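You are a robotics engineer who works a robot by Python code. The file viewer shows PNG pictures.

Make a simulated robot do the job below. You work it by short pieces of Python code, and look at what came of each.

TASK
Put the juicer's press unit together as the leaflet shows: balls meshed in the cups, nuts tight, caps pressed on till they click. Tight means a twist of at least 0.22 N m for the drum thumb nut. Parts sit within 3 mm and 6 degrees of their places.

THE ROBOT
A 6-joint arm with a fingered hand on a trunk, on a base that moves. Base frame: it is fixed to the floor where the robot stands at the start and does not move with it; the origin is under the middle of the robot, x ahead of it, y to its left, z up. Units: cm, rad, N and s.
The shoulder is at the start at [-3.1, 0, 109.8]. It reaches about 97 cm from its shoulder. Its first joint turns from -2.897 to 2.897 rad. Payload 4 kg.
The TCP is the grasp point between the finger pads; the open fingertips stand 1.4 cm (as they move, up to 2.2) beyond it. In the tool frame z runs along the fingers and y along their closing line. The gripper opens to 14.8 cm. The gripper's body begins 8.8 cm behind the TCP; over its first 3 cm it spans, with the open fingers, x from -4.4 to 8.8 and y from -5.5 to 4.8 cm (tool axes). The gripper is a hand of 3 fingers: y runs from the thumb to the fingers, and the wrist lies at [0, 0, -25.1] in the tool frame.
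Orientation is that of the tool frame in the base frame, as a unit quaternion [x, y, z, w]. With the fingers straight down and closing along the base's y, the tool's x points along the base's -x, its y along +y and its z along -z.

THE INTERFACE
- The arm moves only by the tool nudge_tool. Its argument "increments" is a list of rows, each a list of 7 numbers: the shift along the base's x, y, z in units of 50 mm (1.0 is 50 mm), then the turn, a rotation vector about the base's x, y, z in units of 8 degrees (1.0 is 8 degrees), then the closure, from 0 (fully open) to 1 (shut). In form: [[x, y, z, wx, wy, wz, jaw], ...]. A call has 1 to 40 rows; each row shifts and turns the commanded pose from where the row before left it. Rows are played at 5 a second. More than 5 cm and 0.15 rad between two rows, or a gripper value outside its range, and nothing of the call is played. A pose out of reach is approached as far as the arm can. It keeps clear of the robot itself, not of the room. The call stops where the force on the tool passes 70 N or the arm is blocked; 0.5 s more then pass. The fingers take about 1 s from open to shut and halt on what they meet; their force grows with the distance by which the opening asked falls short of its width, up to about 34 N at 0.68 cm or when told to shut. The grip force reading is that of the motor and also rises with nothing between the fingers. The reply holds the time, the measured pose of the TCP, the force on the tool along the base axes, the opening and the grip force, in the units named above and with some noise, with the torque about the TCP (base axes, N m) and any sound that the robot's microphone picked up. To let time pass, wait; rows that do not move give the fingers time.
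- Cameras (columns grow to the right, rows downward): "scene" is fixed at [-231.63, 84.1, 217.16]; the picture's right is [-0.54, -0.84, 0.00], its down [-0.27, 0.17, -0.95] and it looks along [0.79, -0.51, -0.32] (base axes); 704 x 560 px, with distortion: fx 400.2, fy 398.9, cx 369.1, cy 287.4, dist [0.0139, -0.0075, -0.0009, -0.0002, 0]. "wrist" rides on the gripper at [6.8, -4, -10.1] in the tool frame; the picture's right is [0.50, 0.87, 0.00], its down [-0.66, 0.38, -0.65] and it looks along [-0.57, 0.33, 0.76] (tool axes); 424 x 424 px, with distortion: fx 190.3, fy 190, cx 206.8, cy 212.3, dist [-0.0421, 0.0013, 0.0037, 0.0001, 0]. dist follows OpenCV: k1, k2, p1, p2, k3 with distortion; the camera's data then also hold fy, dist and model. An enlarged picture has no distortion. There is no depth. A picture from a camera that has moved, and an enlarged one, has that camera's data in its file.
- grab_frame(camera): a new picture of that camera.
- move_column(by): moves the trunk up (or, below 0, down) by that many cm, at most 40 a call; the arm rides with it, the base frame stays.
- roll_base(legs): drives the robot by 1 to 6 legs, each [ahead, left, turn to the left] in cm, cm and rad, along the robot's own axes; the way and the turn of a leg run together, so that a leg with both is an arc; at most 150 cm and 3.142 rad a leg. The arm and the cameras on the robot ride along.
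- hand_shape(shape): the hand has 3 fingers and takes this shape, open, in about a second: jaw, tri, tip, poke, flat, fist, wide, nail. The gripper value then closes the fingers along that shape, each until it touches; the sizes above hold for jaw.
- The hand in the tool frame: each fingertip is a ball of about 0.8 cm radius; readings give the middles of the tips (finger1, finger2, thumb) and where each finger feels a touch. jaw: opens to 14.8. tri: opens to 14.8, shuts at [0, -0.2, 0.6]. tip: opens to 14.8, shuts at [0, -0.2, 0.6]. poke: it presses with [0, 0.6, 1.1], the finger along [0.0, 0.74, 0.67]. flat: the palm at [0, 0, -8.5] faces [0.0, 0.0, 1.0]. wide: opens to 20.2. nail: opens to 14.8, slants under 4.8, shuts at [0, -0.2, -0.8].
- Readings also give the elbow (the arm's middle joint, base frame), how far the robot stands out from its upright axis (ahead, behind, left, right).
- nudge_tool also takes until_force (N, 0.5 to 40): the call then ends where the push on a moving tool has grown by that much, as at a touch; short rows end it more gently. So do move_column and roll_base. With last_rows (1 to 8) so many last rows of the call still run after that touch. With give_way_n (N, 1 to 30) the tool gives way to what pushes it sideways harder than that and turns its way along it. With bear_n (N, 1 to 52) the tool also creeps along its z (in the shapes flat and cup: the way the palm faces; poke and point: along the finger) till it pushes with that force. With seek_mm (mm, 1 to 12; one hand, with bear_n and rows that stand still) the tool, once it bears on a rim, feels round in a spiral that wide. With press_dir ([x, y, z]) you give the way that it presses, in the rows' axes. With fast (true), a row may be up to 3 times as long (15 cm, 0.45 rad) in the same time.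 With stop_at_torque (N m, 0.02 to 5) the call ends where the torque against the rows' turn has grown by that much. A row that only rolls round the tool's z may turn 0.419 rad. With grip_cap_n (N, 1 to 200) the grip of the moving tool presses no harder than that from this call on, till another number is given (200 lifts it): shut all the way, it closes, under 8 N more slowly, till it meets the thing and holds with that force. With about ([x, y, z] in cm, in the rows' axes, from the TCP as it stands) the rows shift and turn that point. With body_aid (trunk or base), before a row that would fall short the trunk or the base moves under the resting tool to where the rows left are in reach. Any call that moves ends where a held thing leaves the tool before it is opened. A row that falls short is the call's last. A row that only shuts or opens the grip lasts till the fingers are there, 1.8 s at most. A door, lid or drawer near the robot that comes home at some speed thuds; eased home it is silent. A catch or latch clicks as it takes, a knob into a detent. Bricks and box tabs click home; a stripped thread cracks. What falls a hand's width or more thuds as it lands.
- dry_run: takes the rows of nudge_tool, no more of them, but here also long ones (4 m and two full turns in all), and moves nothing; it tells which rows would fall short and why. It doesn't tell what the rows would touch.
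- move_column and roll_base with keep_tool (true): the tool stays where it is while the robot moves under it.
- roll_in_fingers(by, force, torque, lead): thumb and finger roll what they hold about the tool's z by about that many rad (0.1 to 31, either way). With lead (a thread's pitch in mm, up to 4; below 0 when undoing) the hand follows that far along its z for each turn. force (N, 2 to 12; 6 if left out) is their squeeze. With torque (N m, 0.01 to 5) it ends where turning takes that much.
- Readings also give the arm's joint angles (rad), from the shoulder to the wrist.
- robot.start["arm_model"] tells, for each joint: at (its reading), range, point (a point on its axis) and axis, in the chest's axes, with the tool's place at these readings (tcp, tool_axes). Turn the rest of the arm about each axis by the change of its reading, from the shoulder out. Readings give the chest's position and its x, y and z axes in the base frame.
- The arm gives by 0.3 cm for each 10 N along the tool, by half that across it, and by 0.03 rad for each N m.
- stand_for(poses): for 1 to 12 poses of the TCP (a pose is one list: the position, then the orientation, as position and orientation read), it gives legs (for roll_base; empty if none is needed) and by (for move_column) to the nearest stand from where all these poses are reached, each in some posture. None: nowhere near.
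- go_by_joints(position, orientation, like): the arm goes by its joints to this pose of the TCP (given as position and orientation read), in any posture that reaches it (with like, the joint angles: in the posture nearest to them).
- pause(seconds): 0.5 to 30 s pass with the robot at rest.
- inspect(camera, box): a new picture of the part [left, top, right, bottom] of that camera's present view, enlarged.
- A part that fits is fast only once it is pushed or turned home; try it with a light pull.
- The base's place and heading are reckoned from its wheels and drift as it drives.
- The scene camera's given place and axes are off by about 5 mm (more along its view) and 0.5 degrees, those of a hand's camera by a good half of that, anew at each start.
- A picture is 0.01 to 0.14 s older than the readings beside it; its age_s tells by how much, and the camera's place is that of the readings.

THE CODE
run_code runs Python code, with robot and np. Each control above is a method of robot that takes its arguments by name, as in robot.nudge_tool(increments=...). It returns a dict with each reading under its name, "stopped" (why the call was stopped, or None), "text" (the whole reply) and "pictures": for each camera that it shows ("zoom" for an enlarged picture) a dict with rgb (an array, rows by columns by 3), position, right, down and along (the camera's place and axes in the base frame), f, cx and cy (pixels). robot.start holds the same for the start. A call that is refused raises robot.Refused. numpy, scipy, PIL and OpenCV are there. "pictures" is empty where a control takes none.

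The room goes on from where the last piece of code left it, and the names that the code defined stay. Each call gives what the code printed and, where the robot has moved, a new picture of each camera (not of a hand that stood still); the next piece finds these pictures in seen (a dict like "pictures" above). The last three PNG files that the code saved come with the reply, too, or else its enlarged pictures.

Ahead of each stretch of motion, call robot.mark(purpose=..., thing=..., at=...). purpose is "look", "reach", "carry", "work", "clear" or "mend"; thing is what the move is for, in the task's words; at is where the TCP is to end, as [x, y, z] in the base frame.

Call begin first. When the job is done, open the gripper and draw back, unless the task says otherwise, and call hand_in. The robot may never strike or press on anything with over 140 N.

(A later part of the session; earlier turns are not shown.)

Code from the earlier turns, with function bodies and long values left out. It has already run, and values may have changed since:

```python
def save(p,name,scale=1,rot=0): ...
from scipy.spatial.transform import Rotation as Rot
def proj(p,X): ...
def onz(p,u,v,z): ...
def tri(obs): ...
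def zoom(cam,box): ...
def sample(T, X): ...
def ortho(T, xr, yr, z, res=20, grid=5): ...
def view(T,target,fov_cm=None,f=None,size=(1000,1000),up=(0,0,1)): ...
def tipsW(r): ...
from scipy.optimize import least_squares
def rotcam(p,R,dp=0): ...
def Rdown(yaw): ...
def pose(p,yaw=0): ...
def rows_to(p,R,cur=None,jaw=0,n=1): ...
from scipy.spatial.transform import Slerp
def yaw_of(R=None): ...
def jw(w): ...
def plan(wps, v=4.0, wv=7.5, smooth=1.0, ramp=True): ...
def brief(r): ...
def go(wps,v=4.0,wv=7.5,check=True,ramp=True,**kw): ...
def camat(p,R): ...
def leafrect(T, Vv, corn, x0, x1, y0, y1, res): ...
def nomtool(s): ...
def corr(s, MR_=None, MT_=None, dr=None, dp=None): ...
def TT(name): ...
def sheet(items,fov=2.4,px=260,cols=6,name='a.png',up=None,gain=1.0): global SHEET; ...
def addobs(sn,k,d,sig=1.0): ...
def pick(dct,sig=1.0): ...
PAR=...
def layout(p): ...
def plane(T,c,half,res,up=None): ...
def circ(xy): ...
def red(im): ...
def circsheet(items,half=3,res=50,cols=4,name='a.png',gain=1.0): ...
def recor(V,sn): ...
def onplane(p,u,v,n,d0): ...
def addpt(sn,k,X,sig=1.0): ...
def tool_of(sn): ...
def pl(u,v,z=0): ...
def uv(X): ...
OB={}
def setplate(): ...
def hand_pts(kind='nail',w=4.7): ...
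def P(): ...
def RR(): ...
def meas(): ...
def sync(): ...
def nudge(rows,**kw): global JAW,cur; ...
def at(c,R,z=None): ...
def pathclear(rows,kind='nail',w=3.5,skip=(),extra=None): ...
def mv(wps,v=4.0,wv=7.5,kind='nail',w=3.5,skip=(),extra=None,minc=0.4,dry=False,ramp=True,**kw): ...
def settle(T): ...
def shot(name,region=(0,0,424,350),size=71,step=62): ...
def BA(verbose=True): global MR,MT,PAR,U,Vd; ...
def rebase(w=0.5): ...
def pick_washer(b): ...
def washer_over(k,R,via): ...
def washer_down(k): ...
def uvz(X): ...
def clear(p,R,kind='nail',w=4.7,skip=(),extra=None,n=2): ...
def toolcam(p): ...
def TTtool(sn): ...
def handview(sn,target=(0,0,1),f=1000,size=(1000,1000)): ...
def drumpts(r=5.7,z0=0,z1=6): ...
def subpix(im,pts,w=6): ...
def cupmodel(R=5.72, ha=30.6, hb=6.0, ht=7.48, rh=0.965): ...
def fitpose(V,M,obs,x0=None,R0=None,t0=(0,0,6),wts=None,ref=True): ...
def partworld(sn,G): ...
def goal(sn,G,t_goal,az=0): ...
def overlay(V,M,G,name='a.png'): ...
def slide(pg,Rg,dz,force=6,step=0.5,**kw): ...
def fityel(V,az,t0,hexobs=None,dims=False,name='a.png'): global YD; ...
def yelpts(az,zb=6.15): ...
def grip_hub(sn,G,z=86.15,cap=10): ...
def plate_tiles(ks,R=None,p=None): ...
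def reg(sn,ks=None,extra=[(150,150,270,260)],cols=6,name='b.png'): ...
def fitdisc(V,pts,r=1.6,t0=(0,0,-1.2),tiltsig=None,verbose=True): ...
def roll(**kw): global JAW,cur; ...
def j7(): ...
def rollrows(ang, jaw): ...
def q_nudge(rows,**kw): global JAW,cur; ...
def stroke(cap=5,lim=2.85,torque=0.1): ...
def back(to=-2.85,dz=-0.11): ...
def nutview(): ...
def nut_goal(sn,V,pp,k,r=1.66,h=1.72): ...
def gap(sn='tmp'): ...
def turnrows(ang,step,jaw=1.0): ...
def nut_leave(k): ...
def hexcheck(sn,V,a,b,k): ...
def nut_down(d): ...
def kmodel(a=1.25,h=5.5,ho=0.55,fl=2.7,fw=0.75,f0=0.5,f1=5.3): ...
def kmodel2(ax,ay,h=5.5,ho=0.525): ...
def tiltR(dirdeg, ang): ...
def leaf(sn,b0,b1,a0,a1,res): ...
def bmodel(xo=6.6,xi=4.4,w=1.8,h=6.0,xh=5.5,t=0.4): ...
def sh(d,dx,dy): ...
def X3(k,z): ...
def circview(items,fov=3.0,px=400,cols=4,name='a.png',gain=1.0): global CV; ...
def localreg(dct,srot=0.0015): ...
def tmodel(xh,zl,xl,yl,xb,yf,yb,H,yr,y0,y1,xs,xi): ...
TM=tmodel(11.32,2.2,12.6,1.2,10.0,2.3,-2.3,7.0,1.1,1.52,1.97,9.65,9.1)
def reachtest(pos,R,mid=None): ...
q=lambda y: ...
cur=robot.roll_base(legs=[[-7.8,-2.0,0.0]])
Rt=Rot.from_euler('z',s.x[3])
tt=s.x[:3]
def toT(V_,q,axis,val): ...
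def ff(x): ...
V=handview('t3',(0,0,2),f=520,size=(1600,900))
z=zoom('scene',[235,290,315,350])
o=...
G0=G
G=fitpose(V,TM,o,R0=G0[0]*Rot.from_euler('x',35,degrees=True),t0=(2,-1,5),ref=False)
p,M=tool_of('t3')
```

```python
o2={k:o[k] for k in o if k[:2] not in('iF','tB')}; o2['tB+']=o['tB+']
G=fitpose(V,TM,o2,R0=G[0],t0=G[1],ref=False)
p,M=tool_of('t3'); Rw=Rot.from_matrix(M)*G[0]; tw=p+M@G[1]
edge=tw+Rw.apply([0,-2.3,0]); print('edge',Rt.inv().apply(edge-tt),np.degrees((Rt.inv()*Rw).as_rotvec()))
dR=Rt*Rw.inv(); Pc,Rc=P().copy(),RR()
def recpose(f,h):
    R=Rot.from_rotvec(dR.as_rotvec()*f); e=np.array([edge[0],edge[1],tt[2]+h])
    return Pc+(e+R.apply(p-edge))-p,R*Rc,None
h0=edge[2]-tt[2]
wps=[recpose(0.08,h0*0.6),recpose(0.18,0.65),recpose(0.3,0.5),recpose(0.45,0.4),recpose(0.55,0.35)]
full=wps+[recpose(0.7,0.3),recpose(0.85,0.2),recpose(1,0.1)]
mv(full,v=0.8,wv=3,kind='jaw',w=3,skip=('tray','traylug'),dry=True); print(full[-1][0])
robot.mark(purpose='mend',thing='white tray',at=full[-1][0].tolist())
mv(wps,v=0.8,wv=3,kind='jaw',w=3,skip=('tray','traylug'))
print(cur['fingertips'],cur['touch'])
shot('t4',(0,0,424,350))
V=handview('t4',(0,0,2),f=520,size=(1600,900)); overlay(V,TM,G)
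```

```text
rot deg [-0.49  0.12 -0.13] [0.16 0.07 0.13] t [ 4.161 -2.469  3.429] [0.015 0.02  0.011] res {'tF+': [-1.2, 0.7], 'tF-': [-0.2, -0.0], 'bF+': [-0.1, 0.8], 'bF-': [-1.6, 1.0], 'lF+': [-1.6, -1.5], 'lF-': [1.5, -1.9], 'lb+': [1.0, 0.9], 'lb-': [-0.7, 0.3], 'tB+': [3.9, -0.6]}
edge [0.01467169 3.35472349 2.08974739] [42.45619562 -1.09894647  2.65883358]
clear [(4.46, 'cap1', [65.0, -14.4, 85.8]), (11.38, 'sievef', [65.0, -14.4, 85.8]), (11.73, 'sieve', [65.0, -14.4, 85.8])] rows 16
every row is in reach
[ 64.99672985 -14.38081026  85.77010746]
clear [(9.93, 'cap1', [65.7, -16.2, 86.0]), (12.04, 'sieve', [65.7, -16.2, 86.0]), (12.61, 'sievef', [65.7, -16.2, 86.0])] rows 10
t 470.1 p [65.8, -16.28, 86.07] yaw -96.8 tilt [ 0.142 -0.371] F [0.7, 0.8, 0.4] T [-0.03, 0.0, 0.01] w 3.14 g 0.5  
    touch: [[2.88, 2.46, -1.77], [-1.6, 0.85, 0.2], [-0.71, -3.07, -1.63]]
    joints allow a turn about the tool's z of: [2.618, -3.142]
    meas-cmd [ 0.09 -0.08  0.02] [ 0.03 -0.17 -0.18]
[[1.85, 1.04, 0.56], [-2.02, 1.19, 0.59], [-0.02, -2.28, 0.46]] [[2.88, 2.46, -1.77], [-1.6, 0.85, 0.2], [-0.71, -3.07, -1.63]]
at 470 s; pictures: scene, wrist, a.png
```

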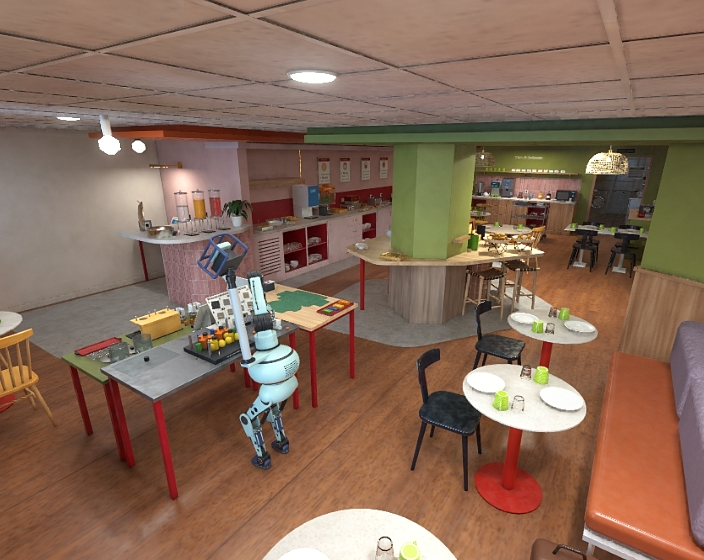

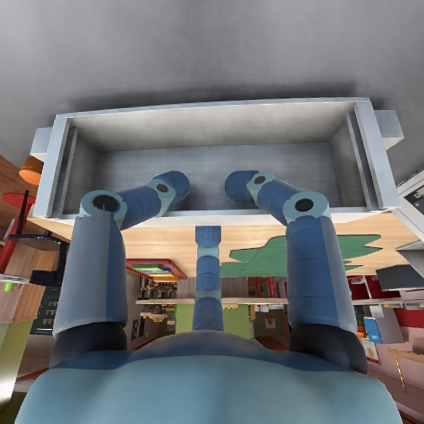

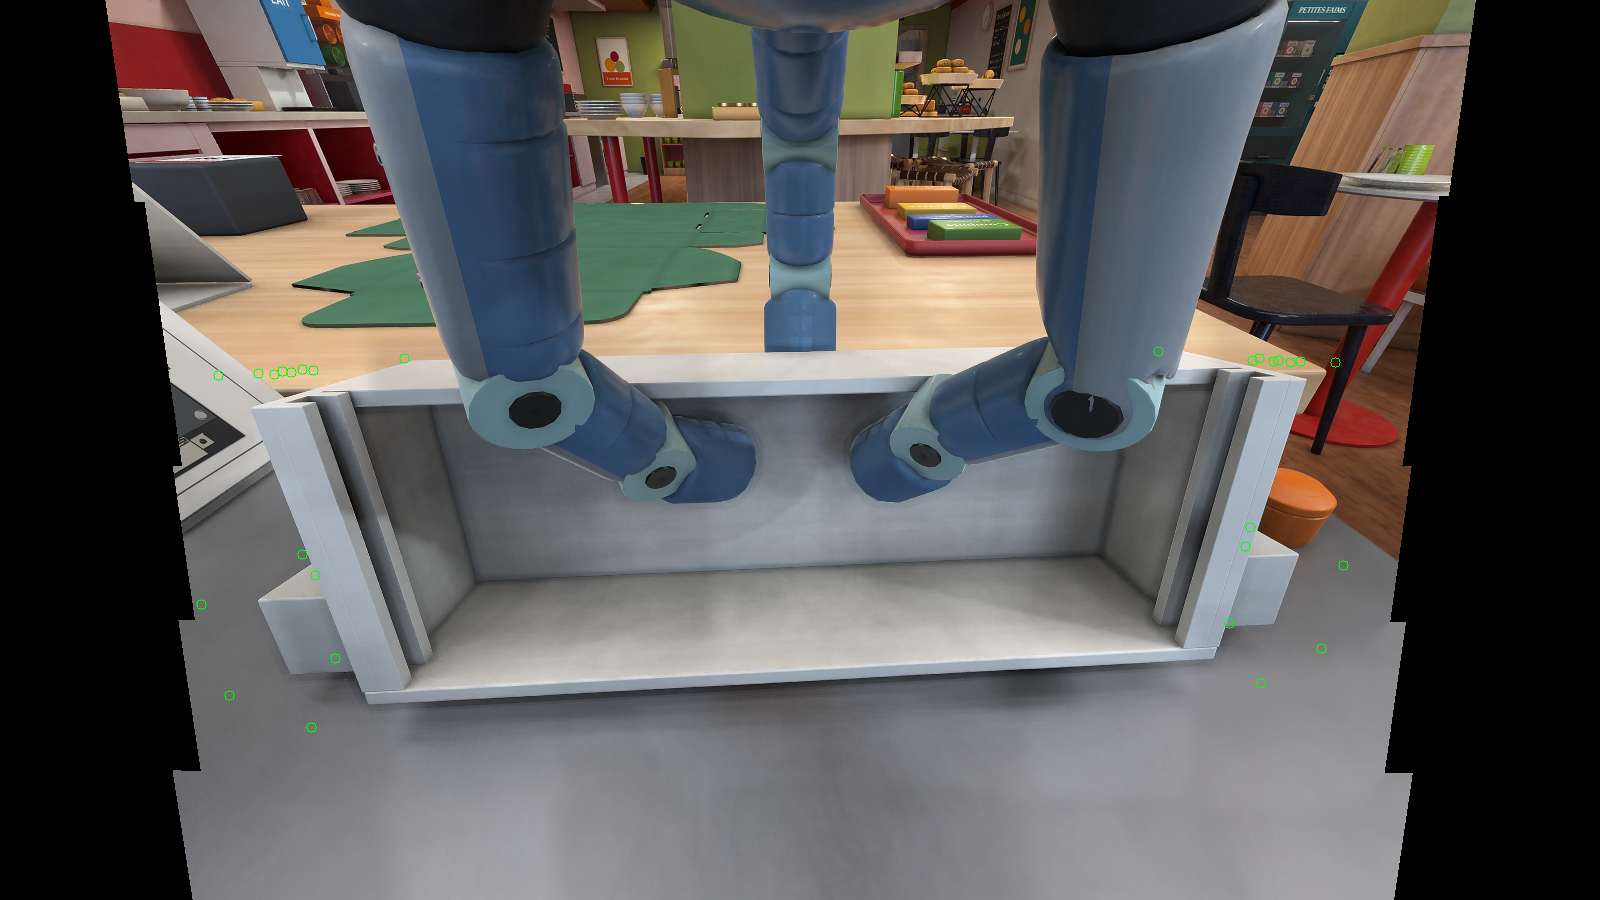

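```python
o={'tF+':(252,408),'tF-':(1307,378),'bF+':(369,704),'bF-':(1214,658),'lF+':(259,601),'lF-':(1298,553),'lb+':(290,674),'lb-':(1274,624),'tB+':(412,360)}
G=fitpose(V,TM,o,R0=G[0],t0=G[1],ref=False)
p,M=tool_of('t4'); Rw=Rot.from_matrix(M)*G[0]; tw=p+M@G[1]
print(np.degrees((Rt.inv()*Rw).as_rotvec()))
for f in cur['fingertips']+cur['touch']+[[0,0,0]]: print(G[0].inv().apply(np.array(f)-G[1]).round(2))
for n,x in (('bB+',[10,-2.3,0]),('bB-',[-10,-2.3,0]),('bF+',[10,2.3,0]),('bF-',[-10,2.3,0]),('tB',[0,-2.3,7]),('roof',[0,1.1,6.65])): print(n,Rt.inv().apply(tw+Rw.apply(x)-tt).round(2))
```

```text
rot deg [-7.12  0.83 -0.05] [0.13 0.06 0.11] t [ 3.432 -2.037  4.417] [0.012 0.015 0.009] res {'tF+': [-0.8, -0.0], 'tF-': [-0.7, 0.4], 'bF+': [0.5, 0.9], 'bF-': [-0.8, 0.4], 'lF+': [-1.8, -1.4], 'lF-': [1.8, -0.5], 'lb+': [1.4, 0.6], 'lb-': [-0.7, -0.4], 'tB+': [1.8, 0.0]}
[12.1351272   0.24093381  1.51801784]
[ 1.8  -0.24  4.85]
[-0.18 -2.94  6.79]
[-2.    0.07  4.86]
[3.6  1.17 6.67]
[-0.23 -2.28  6.8 ]
[-2.99  1.17  6.67]
[-0.06 -0.69  5.91]
bB+ [9.97 2.31 0.03]
bB- [-10.02   1.78   0.05]
bF+ [9.86 6.81 0.99]
bF- [-10.14   6.27   1.02]
tB [0.03 0.58 6.88]
roof [-0.06  3.97  7.26]
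at 470 s; pictures: none, as the robot has not moved
```

```python
Rt2=Rot.from_euler('z',np.radians(1.5))*Rt
e=tw+Rw.apply([0,-2.3,0]); tt2=np.array([e[0],e[1],tt[2]])+Rt2.apply([0,2.3,0]); print('tcp in upright tray frame',Rt2.inv().apply(p-tt2))
ey=Rt2.apply([0,1,0]); pc=P().copy(); off=pc-p
yt2=np.degrees(Rt2.as_rotvec()[2])+90-210
hov=tt2+Rt2.apply([0,-1.43,10.2])+off
OB['tray']=(tt2[0],tt2[1],Rt2.as_rotvec()[2],10,2.3,87.0); OB['traylug']=(tt2[0],tt2[1],Rt2.as_rotvec()[2],12.6,1.2,82.2)
rows=plan([(pc+1.2*ey,None,jw(7)),(pc+2.4*ey,None,jw(8.6))],v=0.3,ramp=False)
nudge(rows,until_force=5)
shot('t5',(0,60,424,290))
V=handview('t5',(0,0,2),f=520,size=(1600,900)); p,M=tool_of('t5'); Gp=(Rot.from_matrix(M).inv()*Rt2,M.T@(tt2-p)); overlay(V,TM,Gp); print(cur['fingertips'])
```

```text
tcp in upright tray frame [-0.05630725 -1.96946815  6.15801103]
t 472.2 p [64.74, -14.15, 86.28] yaw -96.8 tilt [ 0.139 -0.371] F [0.0, -0.5, -0.5] T [0.0, -0.05, 0.02] w 8.53 g 0.0  
    joints allow a turn about the tool's z of: [2.618, -3.316]
    meas-cmd [ 0.02 -0.13  0.23] [ 0.04 -0.01 -0.21]
[[4.29, 2.56, 0.64], [-4.47, 2.61, 0.55], [0.05, -5.11, 0.62]]
at 472 s; pictures: scene, wrist, a.png
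```

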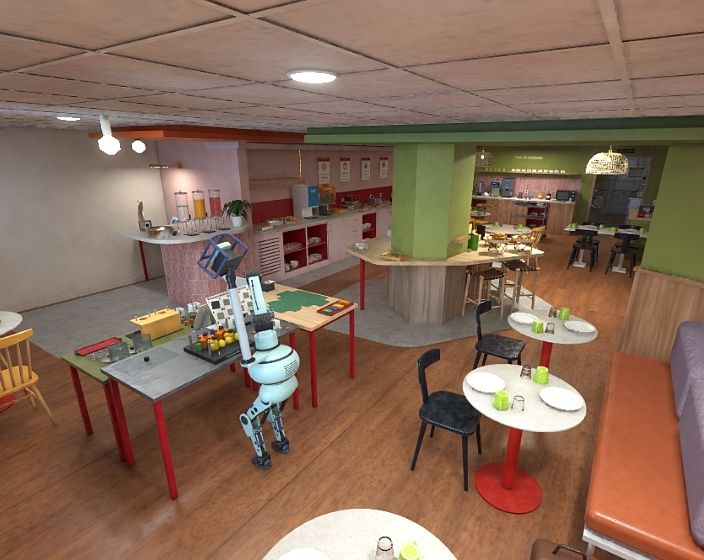

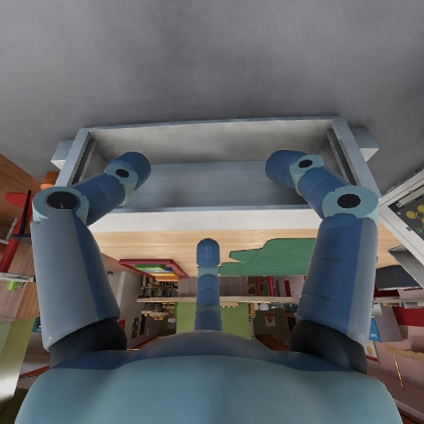

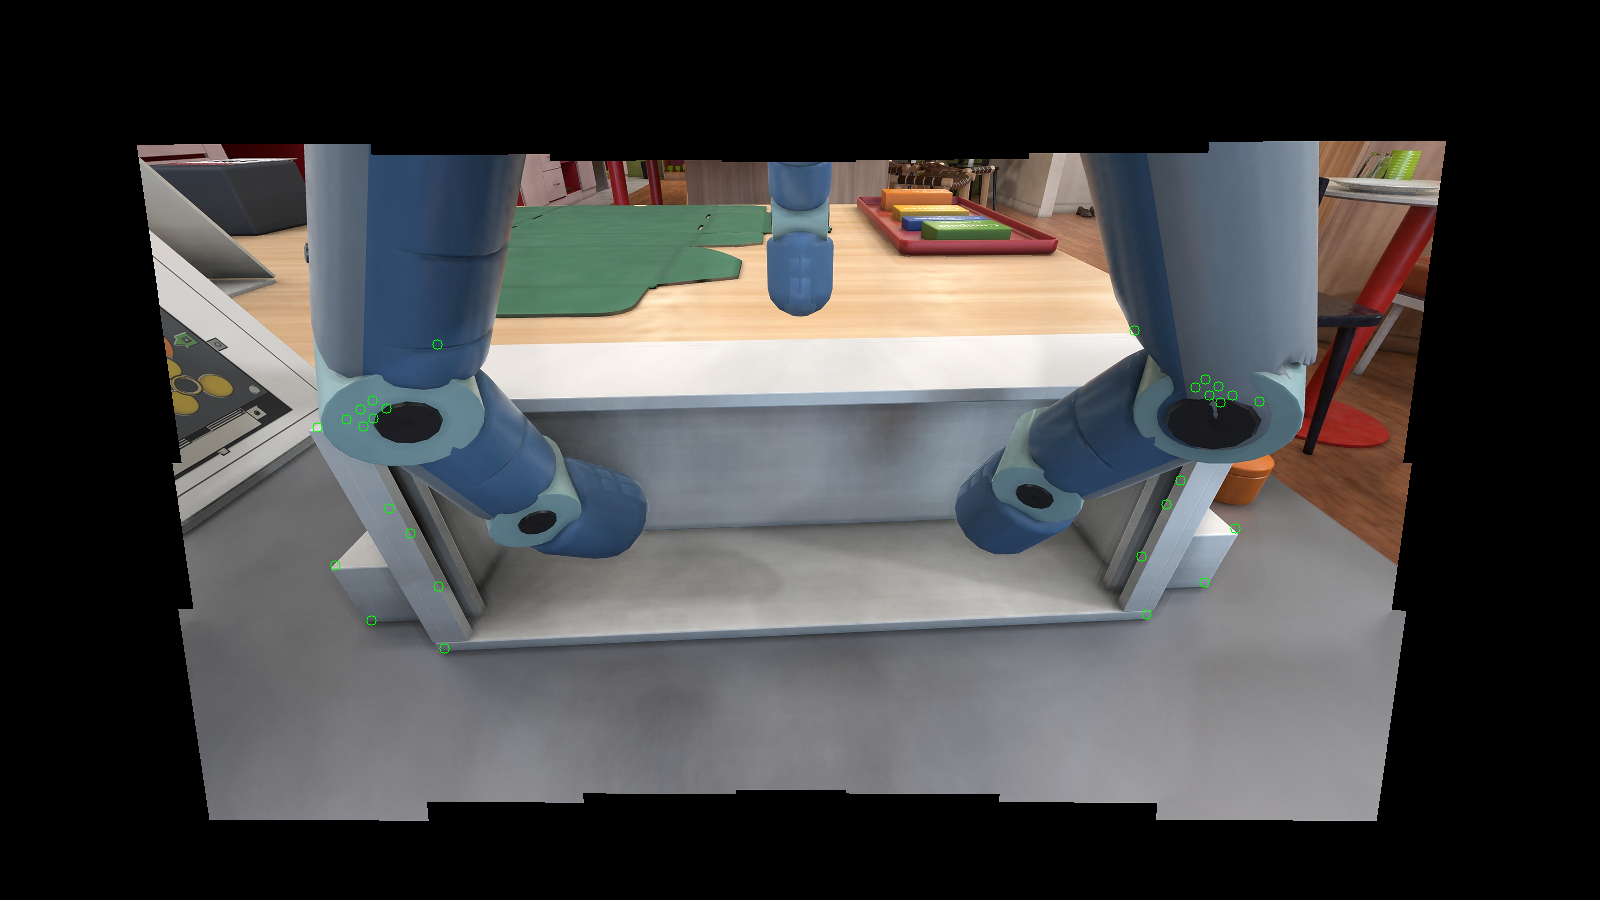

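```python
o={'bF+':(443,653),'bF-':(1148,619),'lF+':(331,567),'lF-':(1237,533),'lb+':(369,623),'lb-':(1205,587),'tF+':(309,432)}
def fitflat(sn,V,o,M_,R0,t0):
    p,M=tool_of(sn); W=dict(rotcam(V,M),position=p+M@V['position'])
    f=lambda x:np.concatenate([proj(W,Rot.from_euler('z',x[3]).apply(M_[k])+x[:3])-q for k,q in o.items()])
    s=least_squares(f,[*t0,R0.as_rotvec()[2]]); R=Rot.from_euler('z',s.x[3]); print('t',s.x[:3].round(3),'az',np.degrees(s.x[3]-PAR['th']).round(2),'res',s.fun.round(1),'tool in part',R.inv().apply(p-s.x[:3]).round(3)); return R,s.x[:3]
Rt2,tt2=fitflat('t5',V,o,TM,Rt2,tt2)
p,M=tool_of('t5'); pc=P().copy(); off=pc-p; ey=Rt2.apply([0,1,0]); ex=Rt2.apply([1,0,0])
yt2=np.degrees(Rt2.as_rotvec()[2])+90-210
RG1=Rot.from_rotvec(ex*np.radians(2))*Rdown(yt2+60)
hov=tt2+Rt2.apply([0,-1.43,10.0])+off*np.array([1,1,0])
S=Slerp([0,1],Rot.concatenate([RR(),Rdown(yt2)]))
wps=[(pc+0.3*ey+[0,0,1.5],S(0.35),None),(pc+0.0*ey+[0,0,4.0],S(0.9),None),(hov+[0,0,0.5]+0.8*ey,Rdown(yt2+25),jw(7.5)),(hov,RG1,jw(7))]
robot.mark(purpose='mend',thing='white tray',at=(hov-[0,0,3]).tolist())
mv(wps,v=1.5,wv=6,kind='jaw',w=None,skip=('tray','traylug'),until_force=6)
shot('t6')
V=view(TT('t6'),tt2+[0,0,4],f=600,size=(1500,1100)); overlay(V,TM,(Rt2,tt2)); print(cur['fingertips'])
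```

```text
t [ 64.961 -14.437  79.801] az 0.86 res [-2.4 -1.1 -1.  -0.1 -0.   1.6  0.7  0.3 -1.1  0.4  0.7 -0.4  2.3 -0.5] tool in part [0.036 0.282 6.248]
clear [(9.69, 'cap1', [64.7, -14.0, 86.3]), (11.06, 'sieveh', [64.7, -14.0, 86.3]), (11.08, 'sieve', [64.7, -14.0, 86.3])] rows 15
t 476.5 p [65.44, -15.69, 89.77] yaw -35.5 tilt [-0.017  0.033] F [0.4, -0.2, 0.9] T [0.01, 0.05, -0.02] w 7.16 g 0.2  
    joints allow a turn about the tool's z of: [4.363, -1.396]
    meas-cmd [ 0.05 -0.1  -0.03] [0.05 0.14 0.15]
[[3.73, 2.08, 0.45], [-3.7, 2.25, 0.65], [0.03, -4.31, 0.62]]
at 476 s; pictures: scene, wrist, a.png
```

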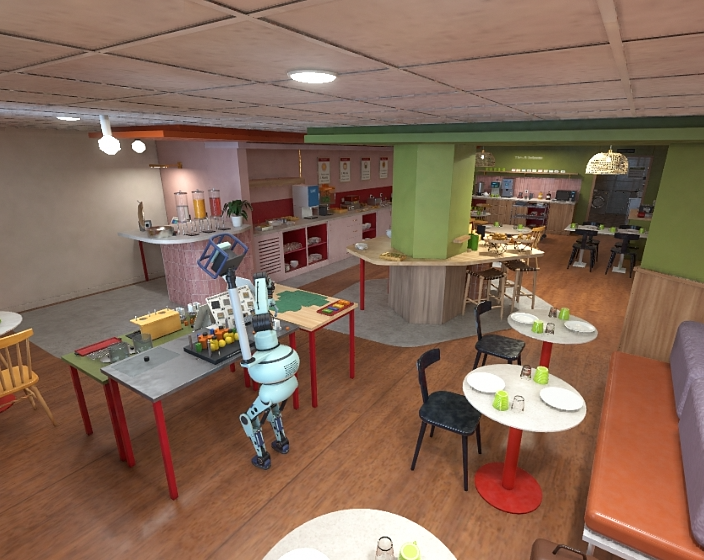

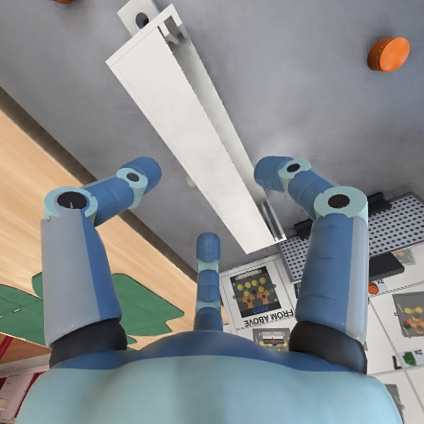

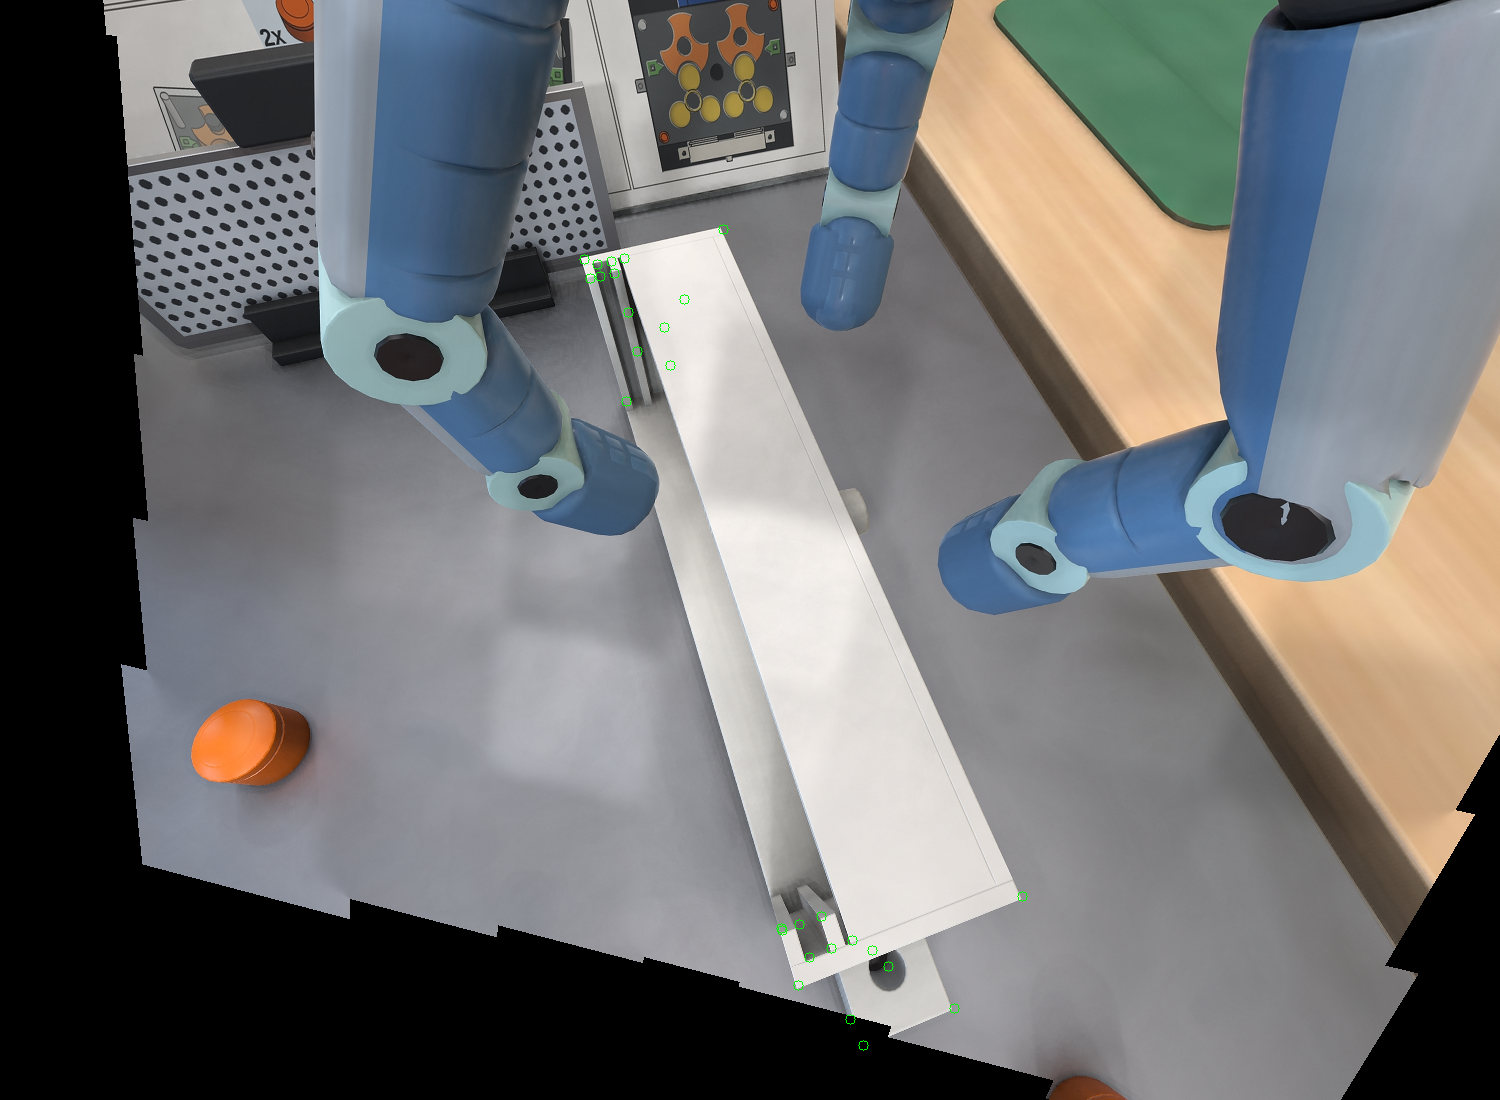

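```python
VH=handview('t6',(0,0,6),f=600,size=(1500,1100))
o={'tB+':(722,228),'tF+':(582,258),'r+':(620,258),'tB-':(1023,898),'tF-':(797,989),'r-':(847,944),'h-':(887,970),'lB-':(955,1011)}
f=lambda x:np.concatenate([proj(V,Rot.from_euler('z',x[3]).apply(TM[k])+x[:3])-q for k,q in o.items()])
s=least_squares(f,[*tt2,Rt2.as_rotvec()[2]]); Rt3=Rot.from_euler('z',s.x[3]); tt3=s.x[:3]; p,M=tool_of('t6'); print(s.x,s.fun.round(1),Rt3.inv().apply(p-tt3))
# front ball at r=3.15, z=0.56
fb=Rt3.inv().apply(p+M@np.array([3.15*0.866,3.15*0.5,0.56])-tt3); print('front ball',fb, np.degrees((Rt3.inv()*Rot.from_matrix(M)*Rdown(-60).inv()).as_rotvec()))
d=np.array([-Rt3.inv().apply(p-tt3)[0],-1.43-Rt3.inv().apply(p-tt3)[1],6.62-fb[2]]); print(d)
mv([(P()+Rt3.apply(d),None,jw(6.6))],v=1.3,kind='jaw',w=None,skip=('tray',),until_force=5)
shot('t7')
V=handview('t7',(0,0,4),f=560,size=(1500,1300)); p,M=tool_of('t7'); Gp=(Rot.from_matrix(M).inv()*Rt3,M.T@(tt3-p)); overlay(V,TM,Gp); print(cur['fingertips'])
```

```text
[ 64.9043855  -14.39117335  79.87910118   0.42544714] [-1.2 -0.4 -0.5  0.1  1.1 -0.7 -1.5  1.5 -0.4  0.2  3.5 -0.4  0.2 -0.6
 -1.8 -0.1] [-0.12516473 -1.47316385  9.97440603]
front ball [-0.12582621  1.69486741  9.52804198] [ 2.06082981  0.11007764 -0.00481186]
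[ 0.12516473  0.04316385 -2.90804198]
clear [(3.54, 'traylug', [65.5, -15.5, 86.9]), (11.8, 'cap2', [65.5, -15.5, 86.9]), (12.24, 'cap1', [65.5, -15.5, 86.9])] rows 4
t 478.1 p [65.49, -15.74, 87.03] yaw -35.8 tilt [-0.015  0.032] F [0.6, -0.5, -0.7] T [0.02, 0.0, -0.01] w 6.72 g 0.0  
    joints allow a turn about the tool's z of: [4.363, -1.396]
    meas-cmd [ 0.   -0.24  0.14] [ 0.02  0.03 -0.07]
[[3.64, 2.06, 0.55], [-3.61, 2.09, 0.63], [0.02, -4.12, 0.65]]
at 478 s; pictures: scene, wrist, a.png
```

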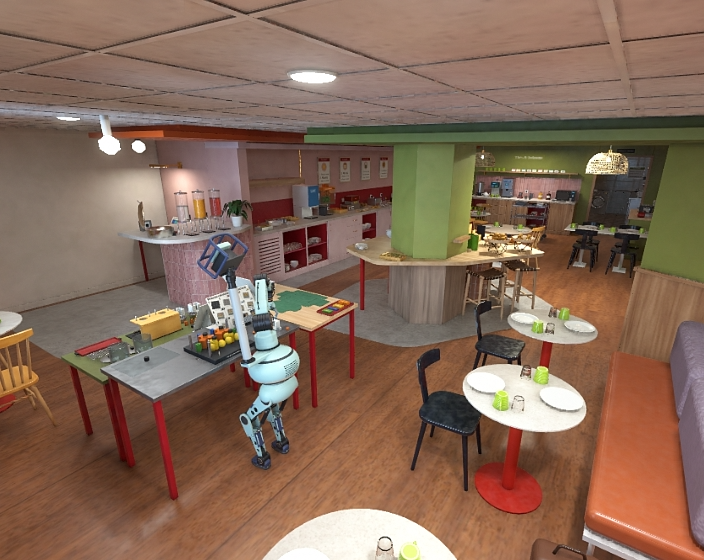

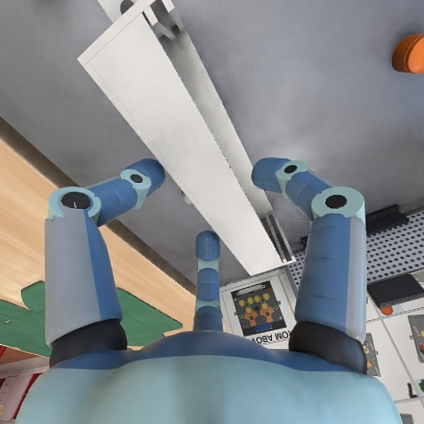

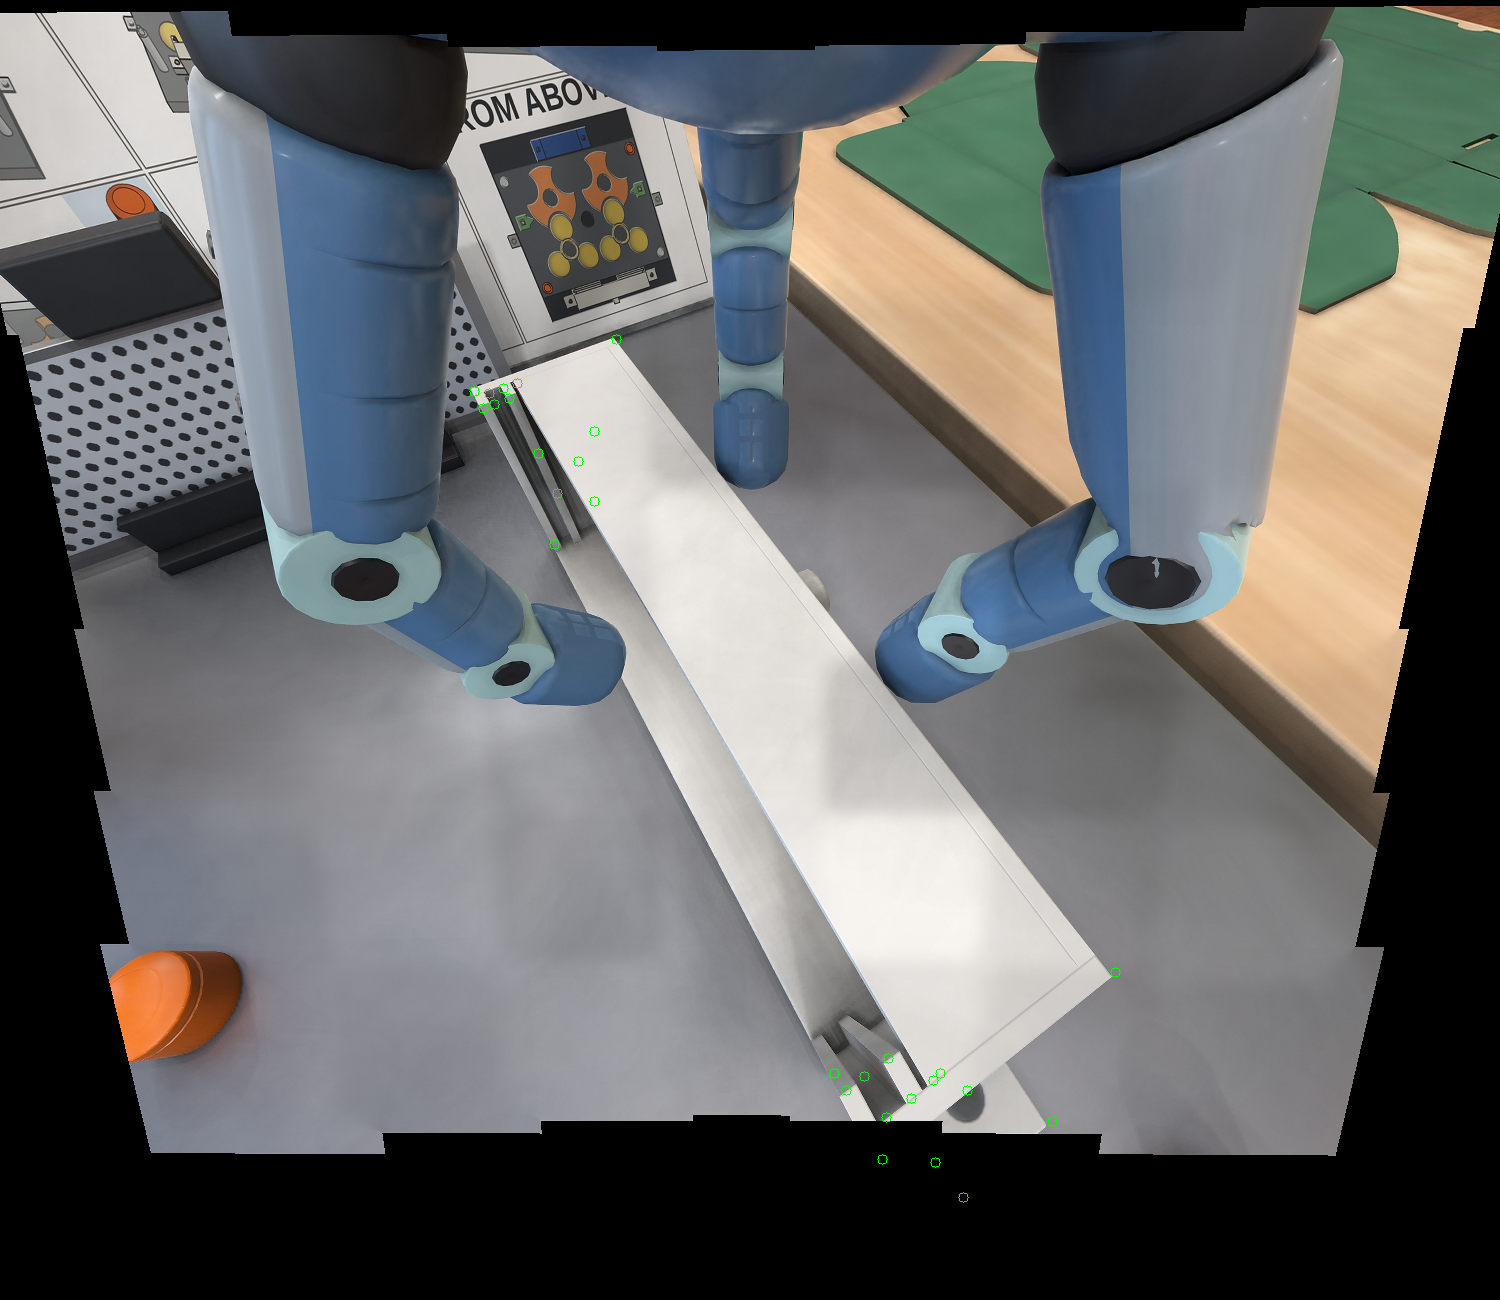

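```python
o={'tB+':(615,337),'tF+':(472,389),'r+':(513,382),'tB-':(1113,977),'r-':(927,1085),'lB-':(1046,1128)}
Rt4,tt4=fitflat('t7',V,o,TM,Rt3,tt3)
p,M=tool_of('t7')
for a in(30,150,270): print(a,Rt4.inv().apply(p+M@np.array([3.3*np.cos(np.radians(a)),3.3*np.sin(np.radians(a)),0.58])-tt4).round(2))
```

```text
t [ 64.869 -14.306  79.959] az 0.63 res [-0.4  0.6 -0.3 -0.4  1.3 -1.  -1.5  0.3 -0.2  1.2  1.9 -1.5] tool in part [ 0.022 -1.458  7.139]
30 [0.01 1.86 6.68]
150 [ 2.88 -3.08  6.5 ]
270 [-2.83 -3.1   6.5 ]
at 478 s; pictures: none, as the robot has not moved
```

```python
nudge([[0,0,0,0,0,0,jw(5.6)],[0,0,0,0,0,0,jw(5.2)],[0,0,0,0,0,0,jw(3.8)],[0,0,0,0,0,0,jw(3.8)]],grip_cap_n=9)
print(cur['fingertips'],cur['touch'])
shot('t8')
V=handview('t8',(0,0,4),f=560,size=(1500,1300)); p,M=tool_of('t7'); Gp=(Rot.from_matrix(M).inv()*Rt4,M.T@(tt4-p)); overlay(V,TM,Gp)
for f in cur['fingertips']+cur['touch']: print(Gp[0].inv().apply(np.array(f)-Gp[1]).round(2))
```

```text
t 480.1 p [65.49, -15.76, 87.01] yaw -35.7 tilt [-0.016  0.03 ] F [-0.6, 0.3, 0.2] T [-0.01, 0.01, 0.02] w 4.28 g 9.0  
    mean force: [-0.03, -0.06, -0.17]
    touch: [[2.25, 1.38, 0.54], [-1.61, 1.35, 0.46], [0.52, -2.34, 0.47]]
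    joints allow a turn about the tool's z of: [4.363, -1.396]
    meas-cmd [ 0.   -0.26  0.12] [-0.09  0.06  0.04]
[[2.67, 1.57, 0.61], [-2.21, 0.99, 0.33], [0.03, -2.63, 0.48]] [[2.25, 1.38, 0.54], [-1.61, 1.35, 0.46], [0.52, -2.34, 0.47]]
[0.04 1.66 6.64]
[ 1.99 -2.86  6.76]
[-2.27 -2.74  6.61]
[0.08 1.2  6.7 ]
[ 2.   -2.15  6.65]
[-2.26 -2.17  6.65]
at 480 s; pictures: scene, wrist, a.png
```

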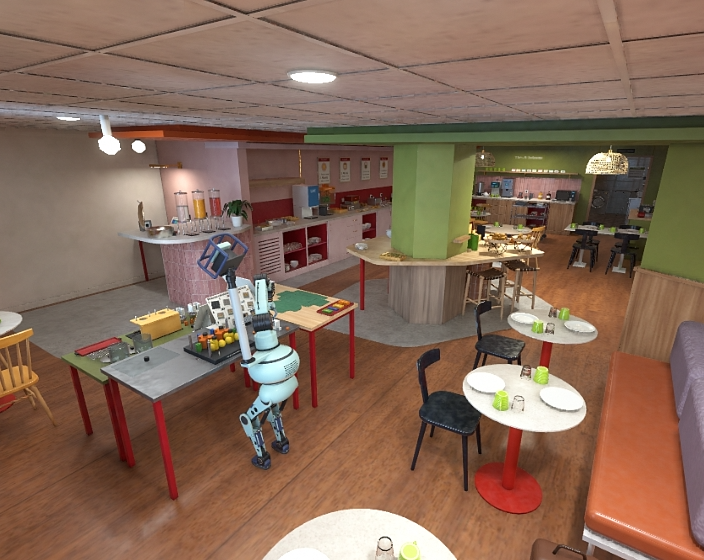

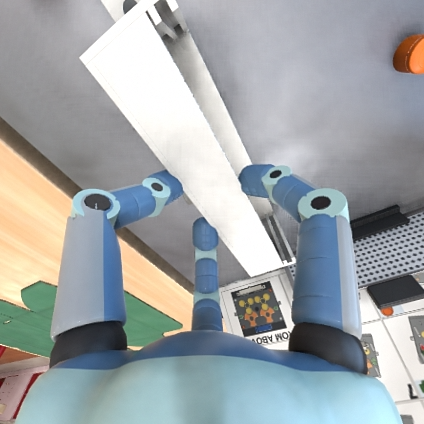

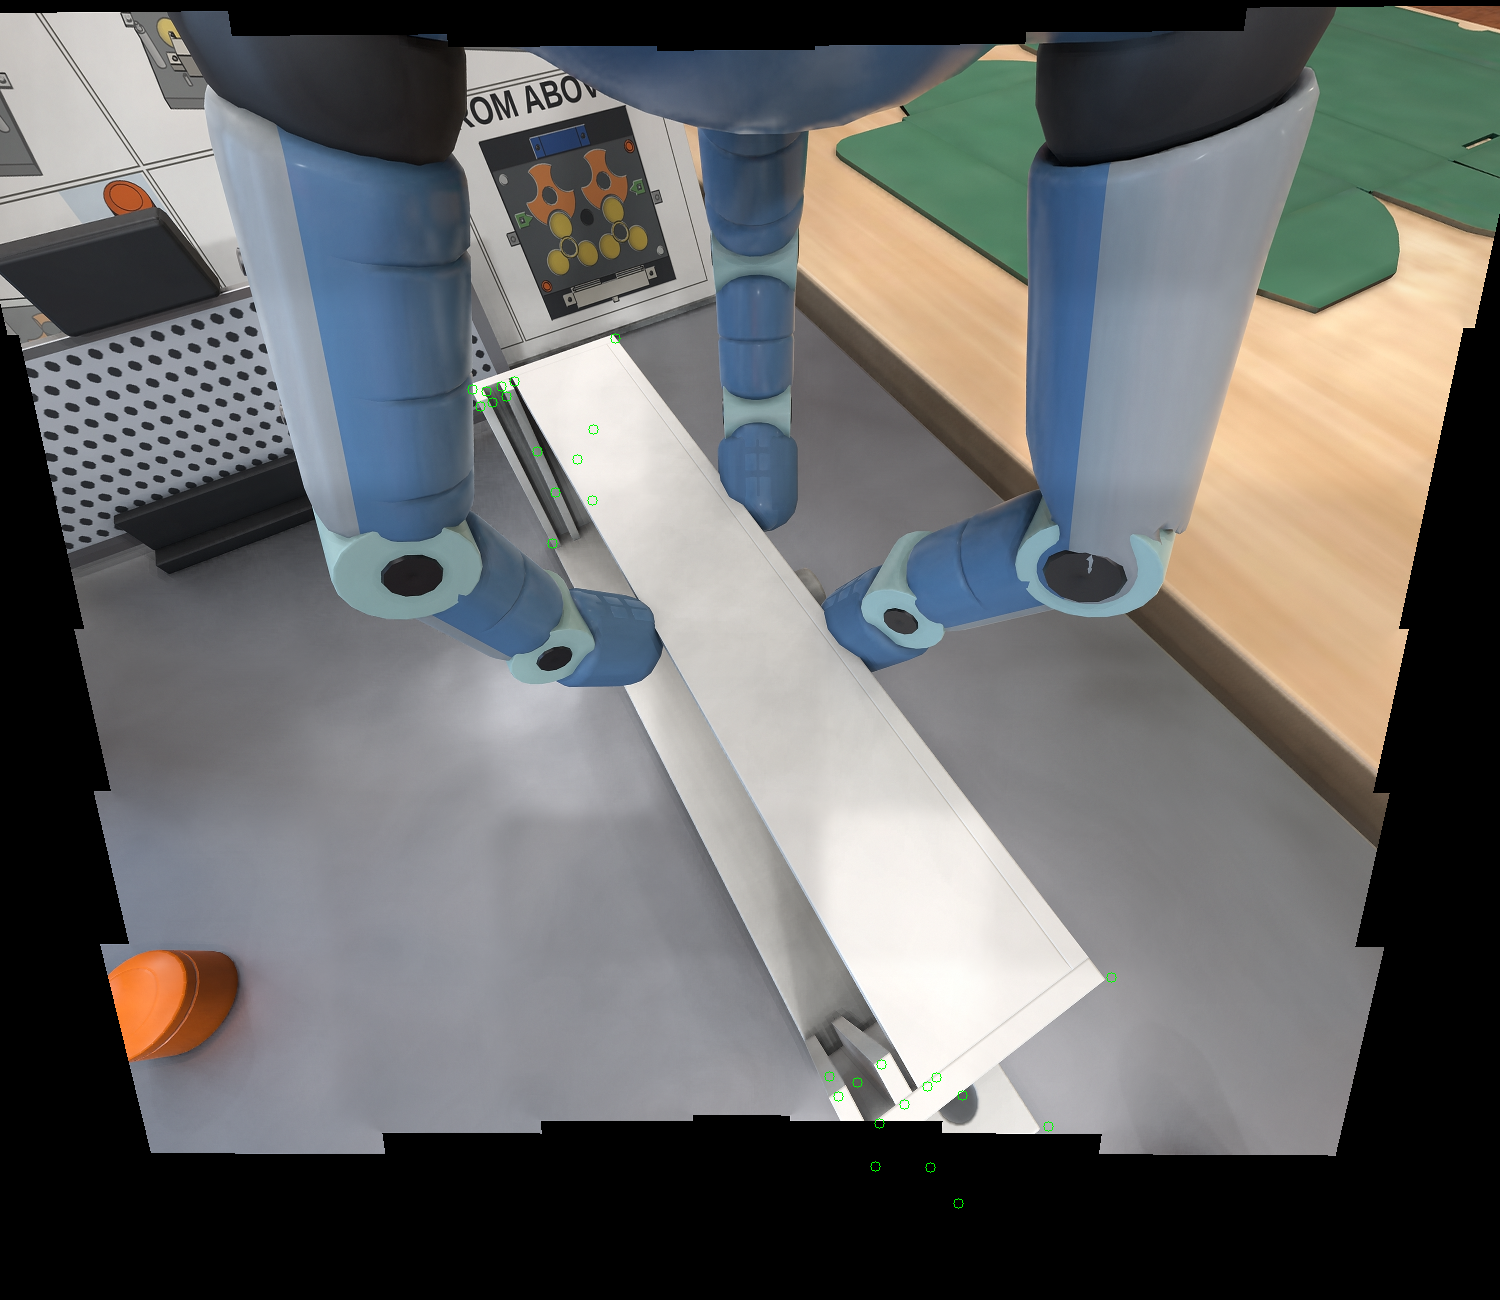

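```python
tp=pl(-15.11-1.43,0,90.55)
robot.mark(purpose='carry',thing='white tray',at=tp.tolist())
del OB['tray'],OB['traylug']
mv([(P()+[0,0,2.5],None,None)],v=0.8,kind='jaw',w=4.3)
print(cur['fingertips'],cur['touch'])
shot('t9')
V=handview('t9',(0,0,4),f=560,size=(1500,1300)); overlay(V,TM,Gp)
```

```text
clear [(12.83, 'cap2', [65.5, -15.5, 87.1]), (13.04, 'sieve', [65.5, -15.5, 87.1]), (13.36, 'cap1', [65.5, -15.5, 87.1])] rows 5
t 481.4 p [65.57, -15.62, 89.48] yaw -35.8 tilt [-0.016  0.028] F [0.3, -0.4, -1.7] T [0.0, 0.0, 0.04] w 4.29 g 9.3  
    touch: [[2.26, 1.35, 0.58], [-1.65, 1.15, 0.4], [0.45, -2.24, 0.52]]
    joints allow a turn about the tool's z of: [4.363, -1.571]
    meas-cmd [ 0.08 -0.12  0.09] [-0.2   0.1  -0.07]
[[2.75, 1.54, 0.6], [-2.07, 0.95, 0.35], [-0.03, -2.46, 0.39]] [[2.26, 1.35, 0.58], [-1.65, 1.15, 0.4], [0.45, -2.24, 0.52]]
at 481 s; pictures: scene, wrist, a.png
```

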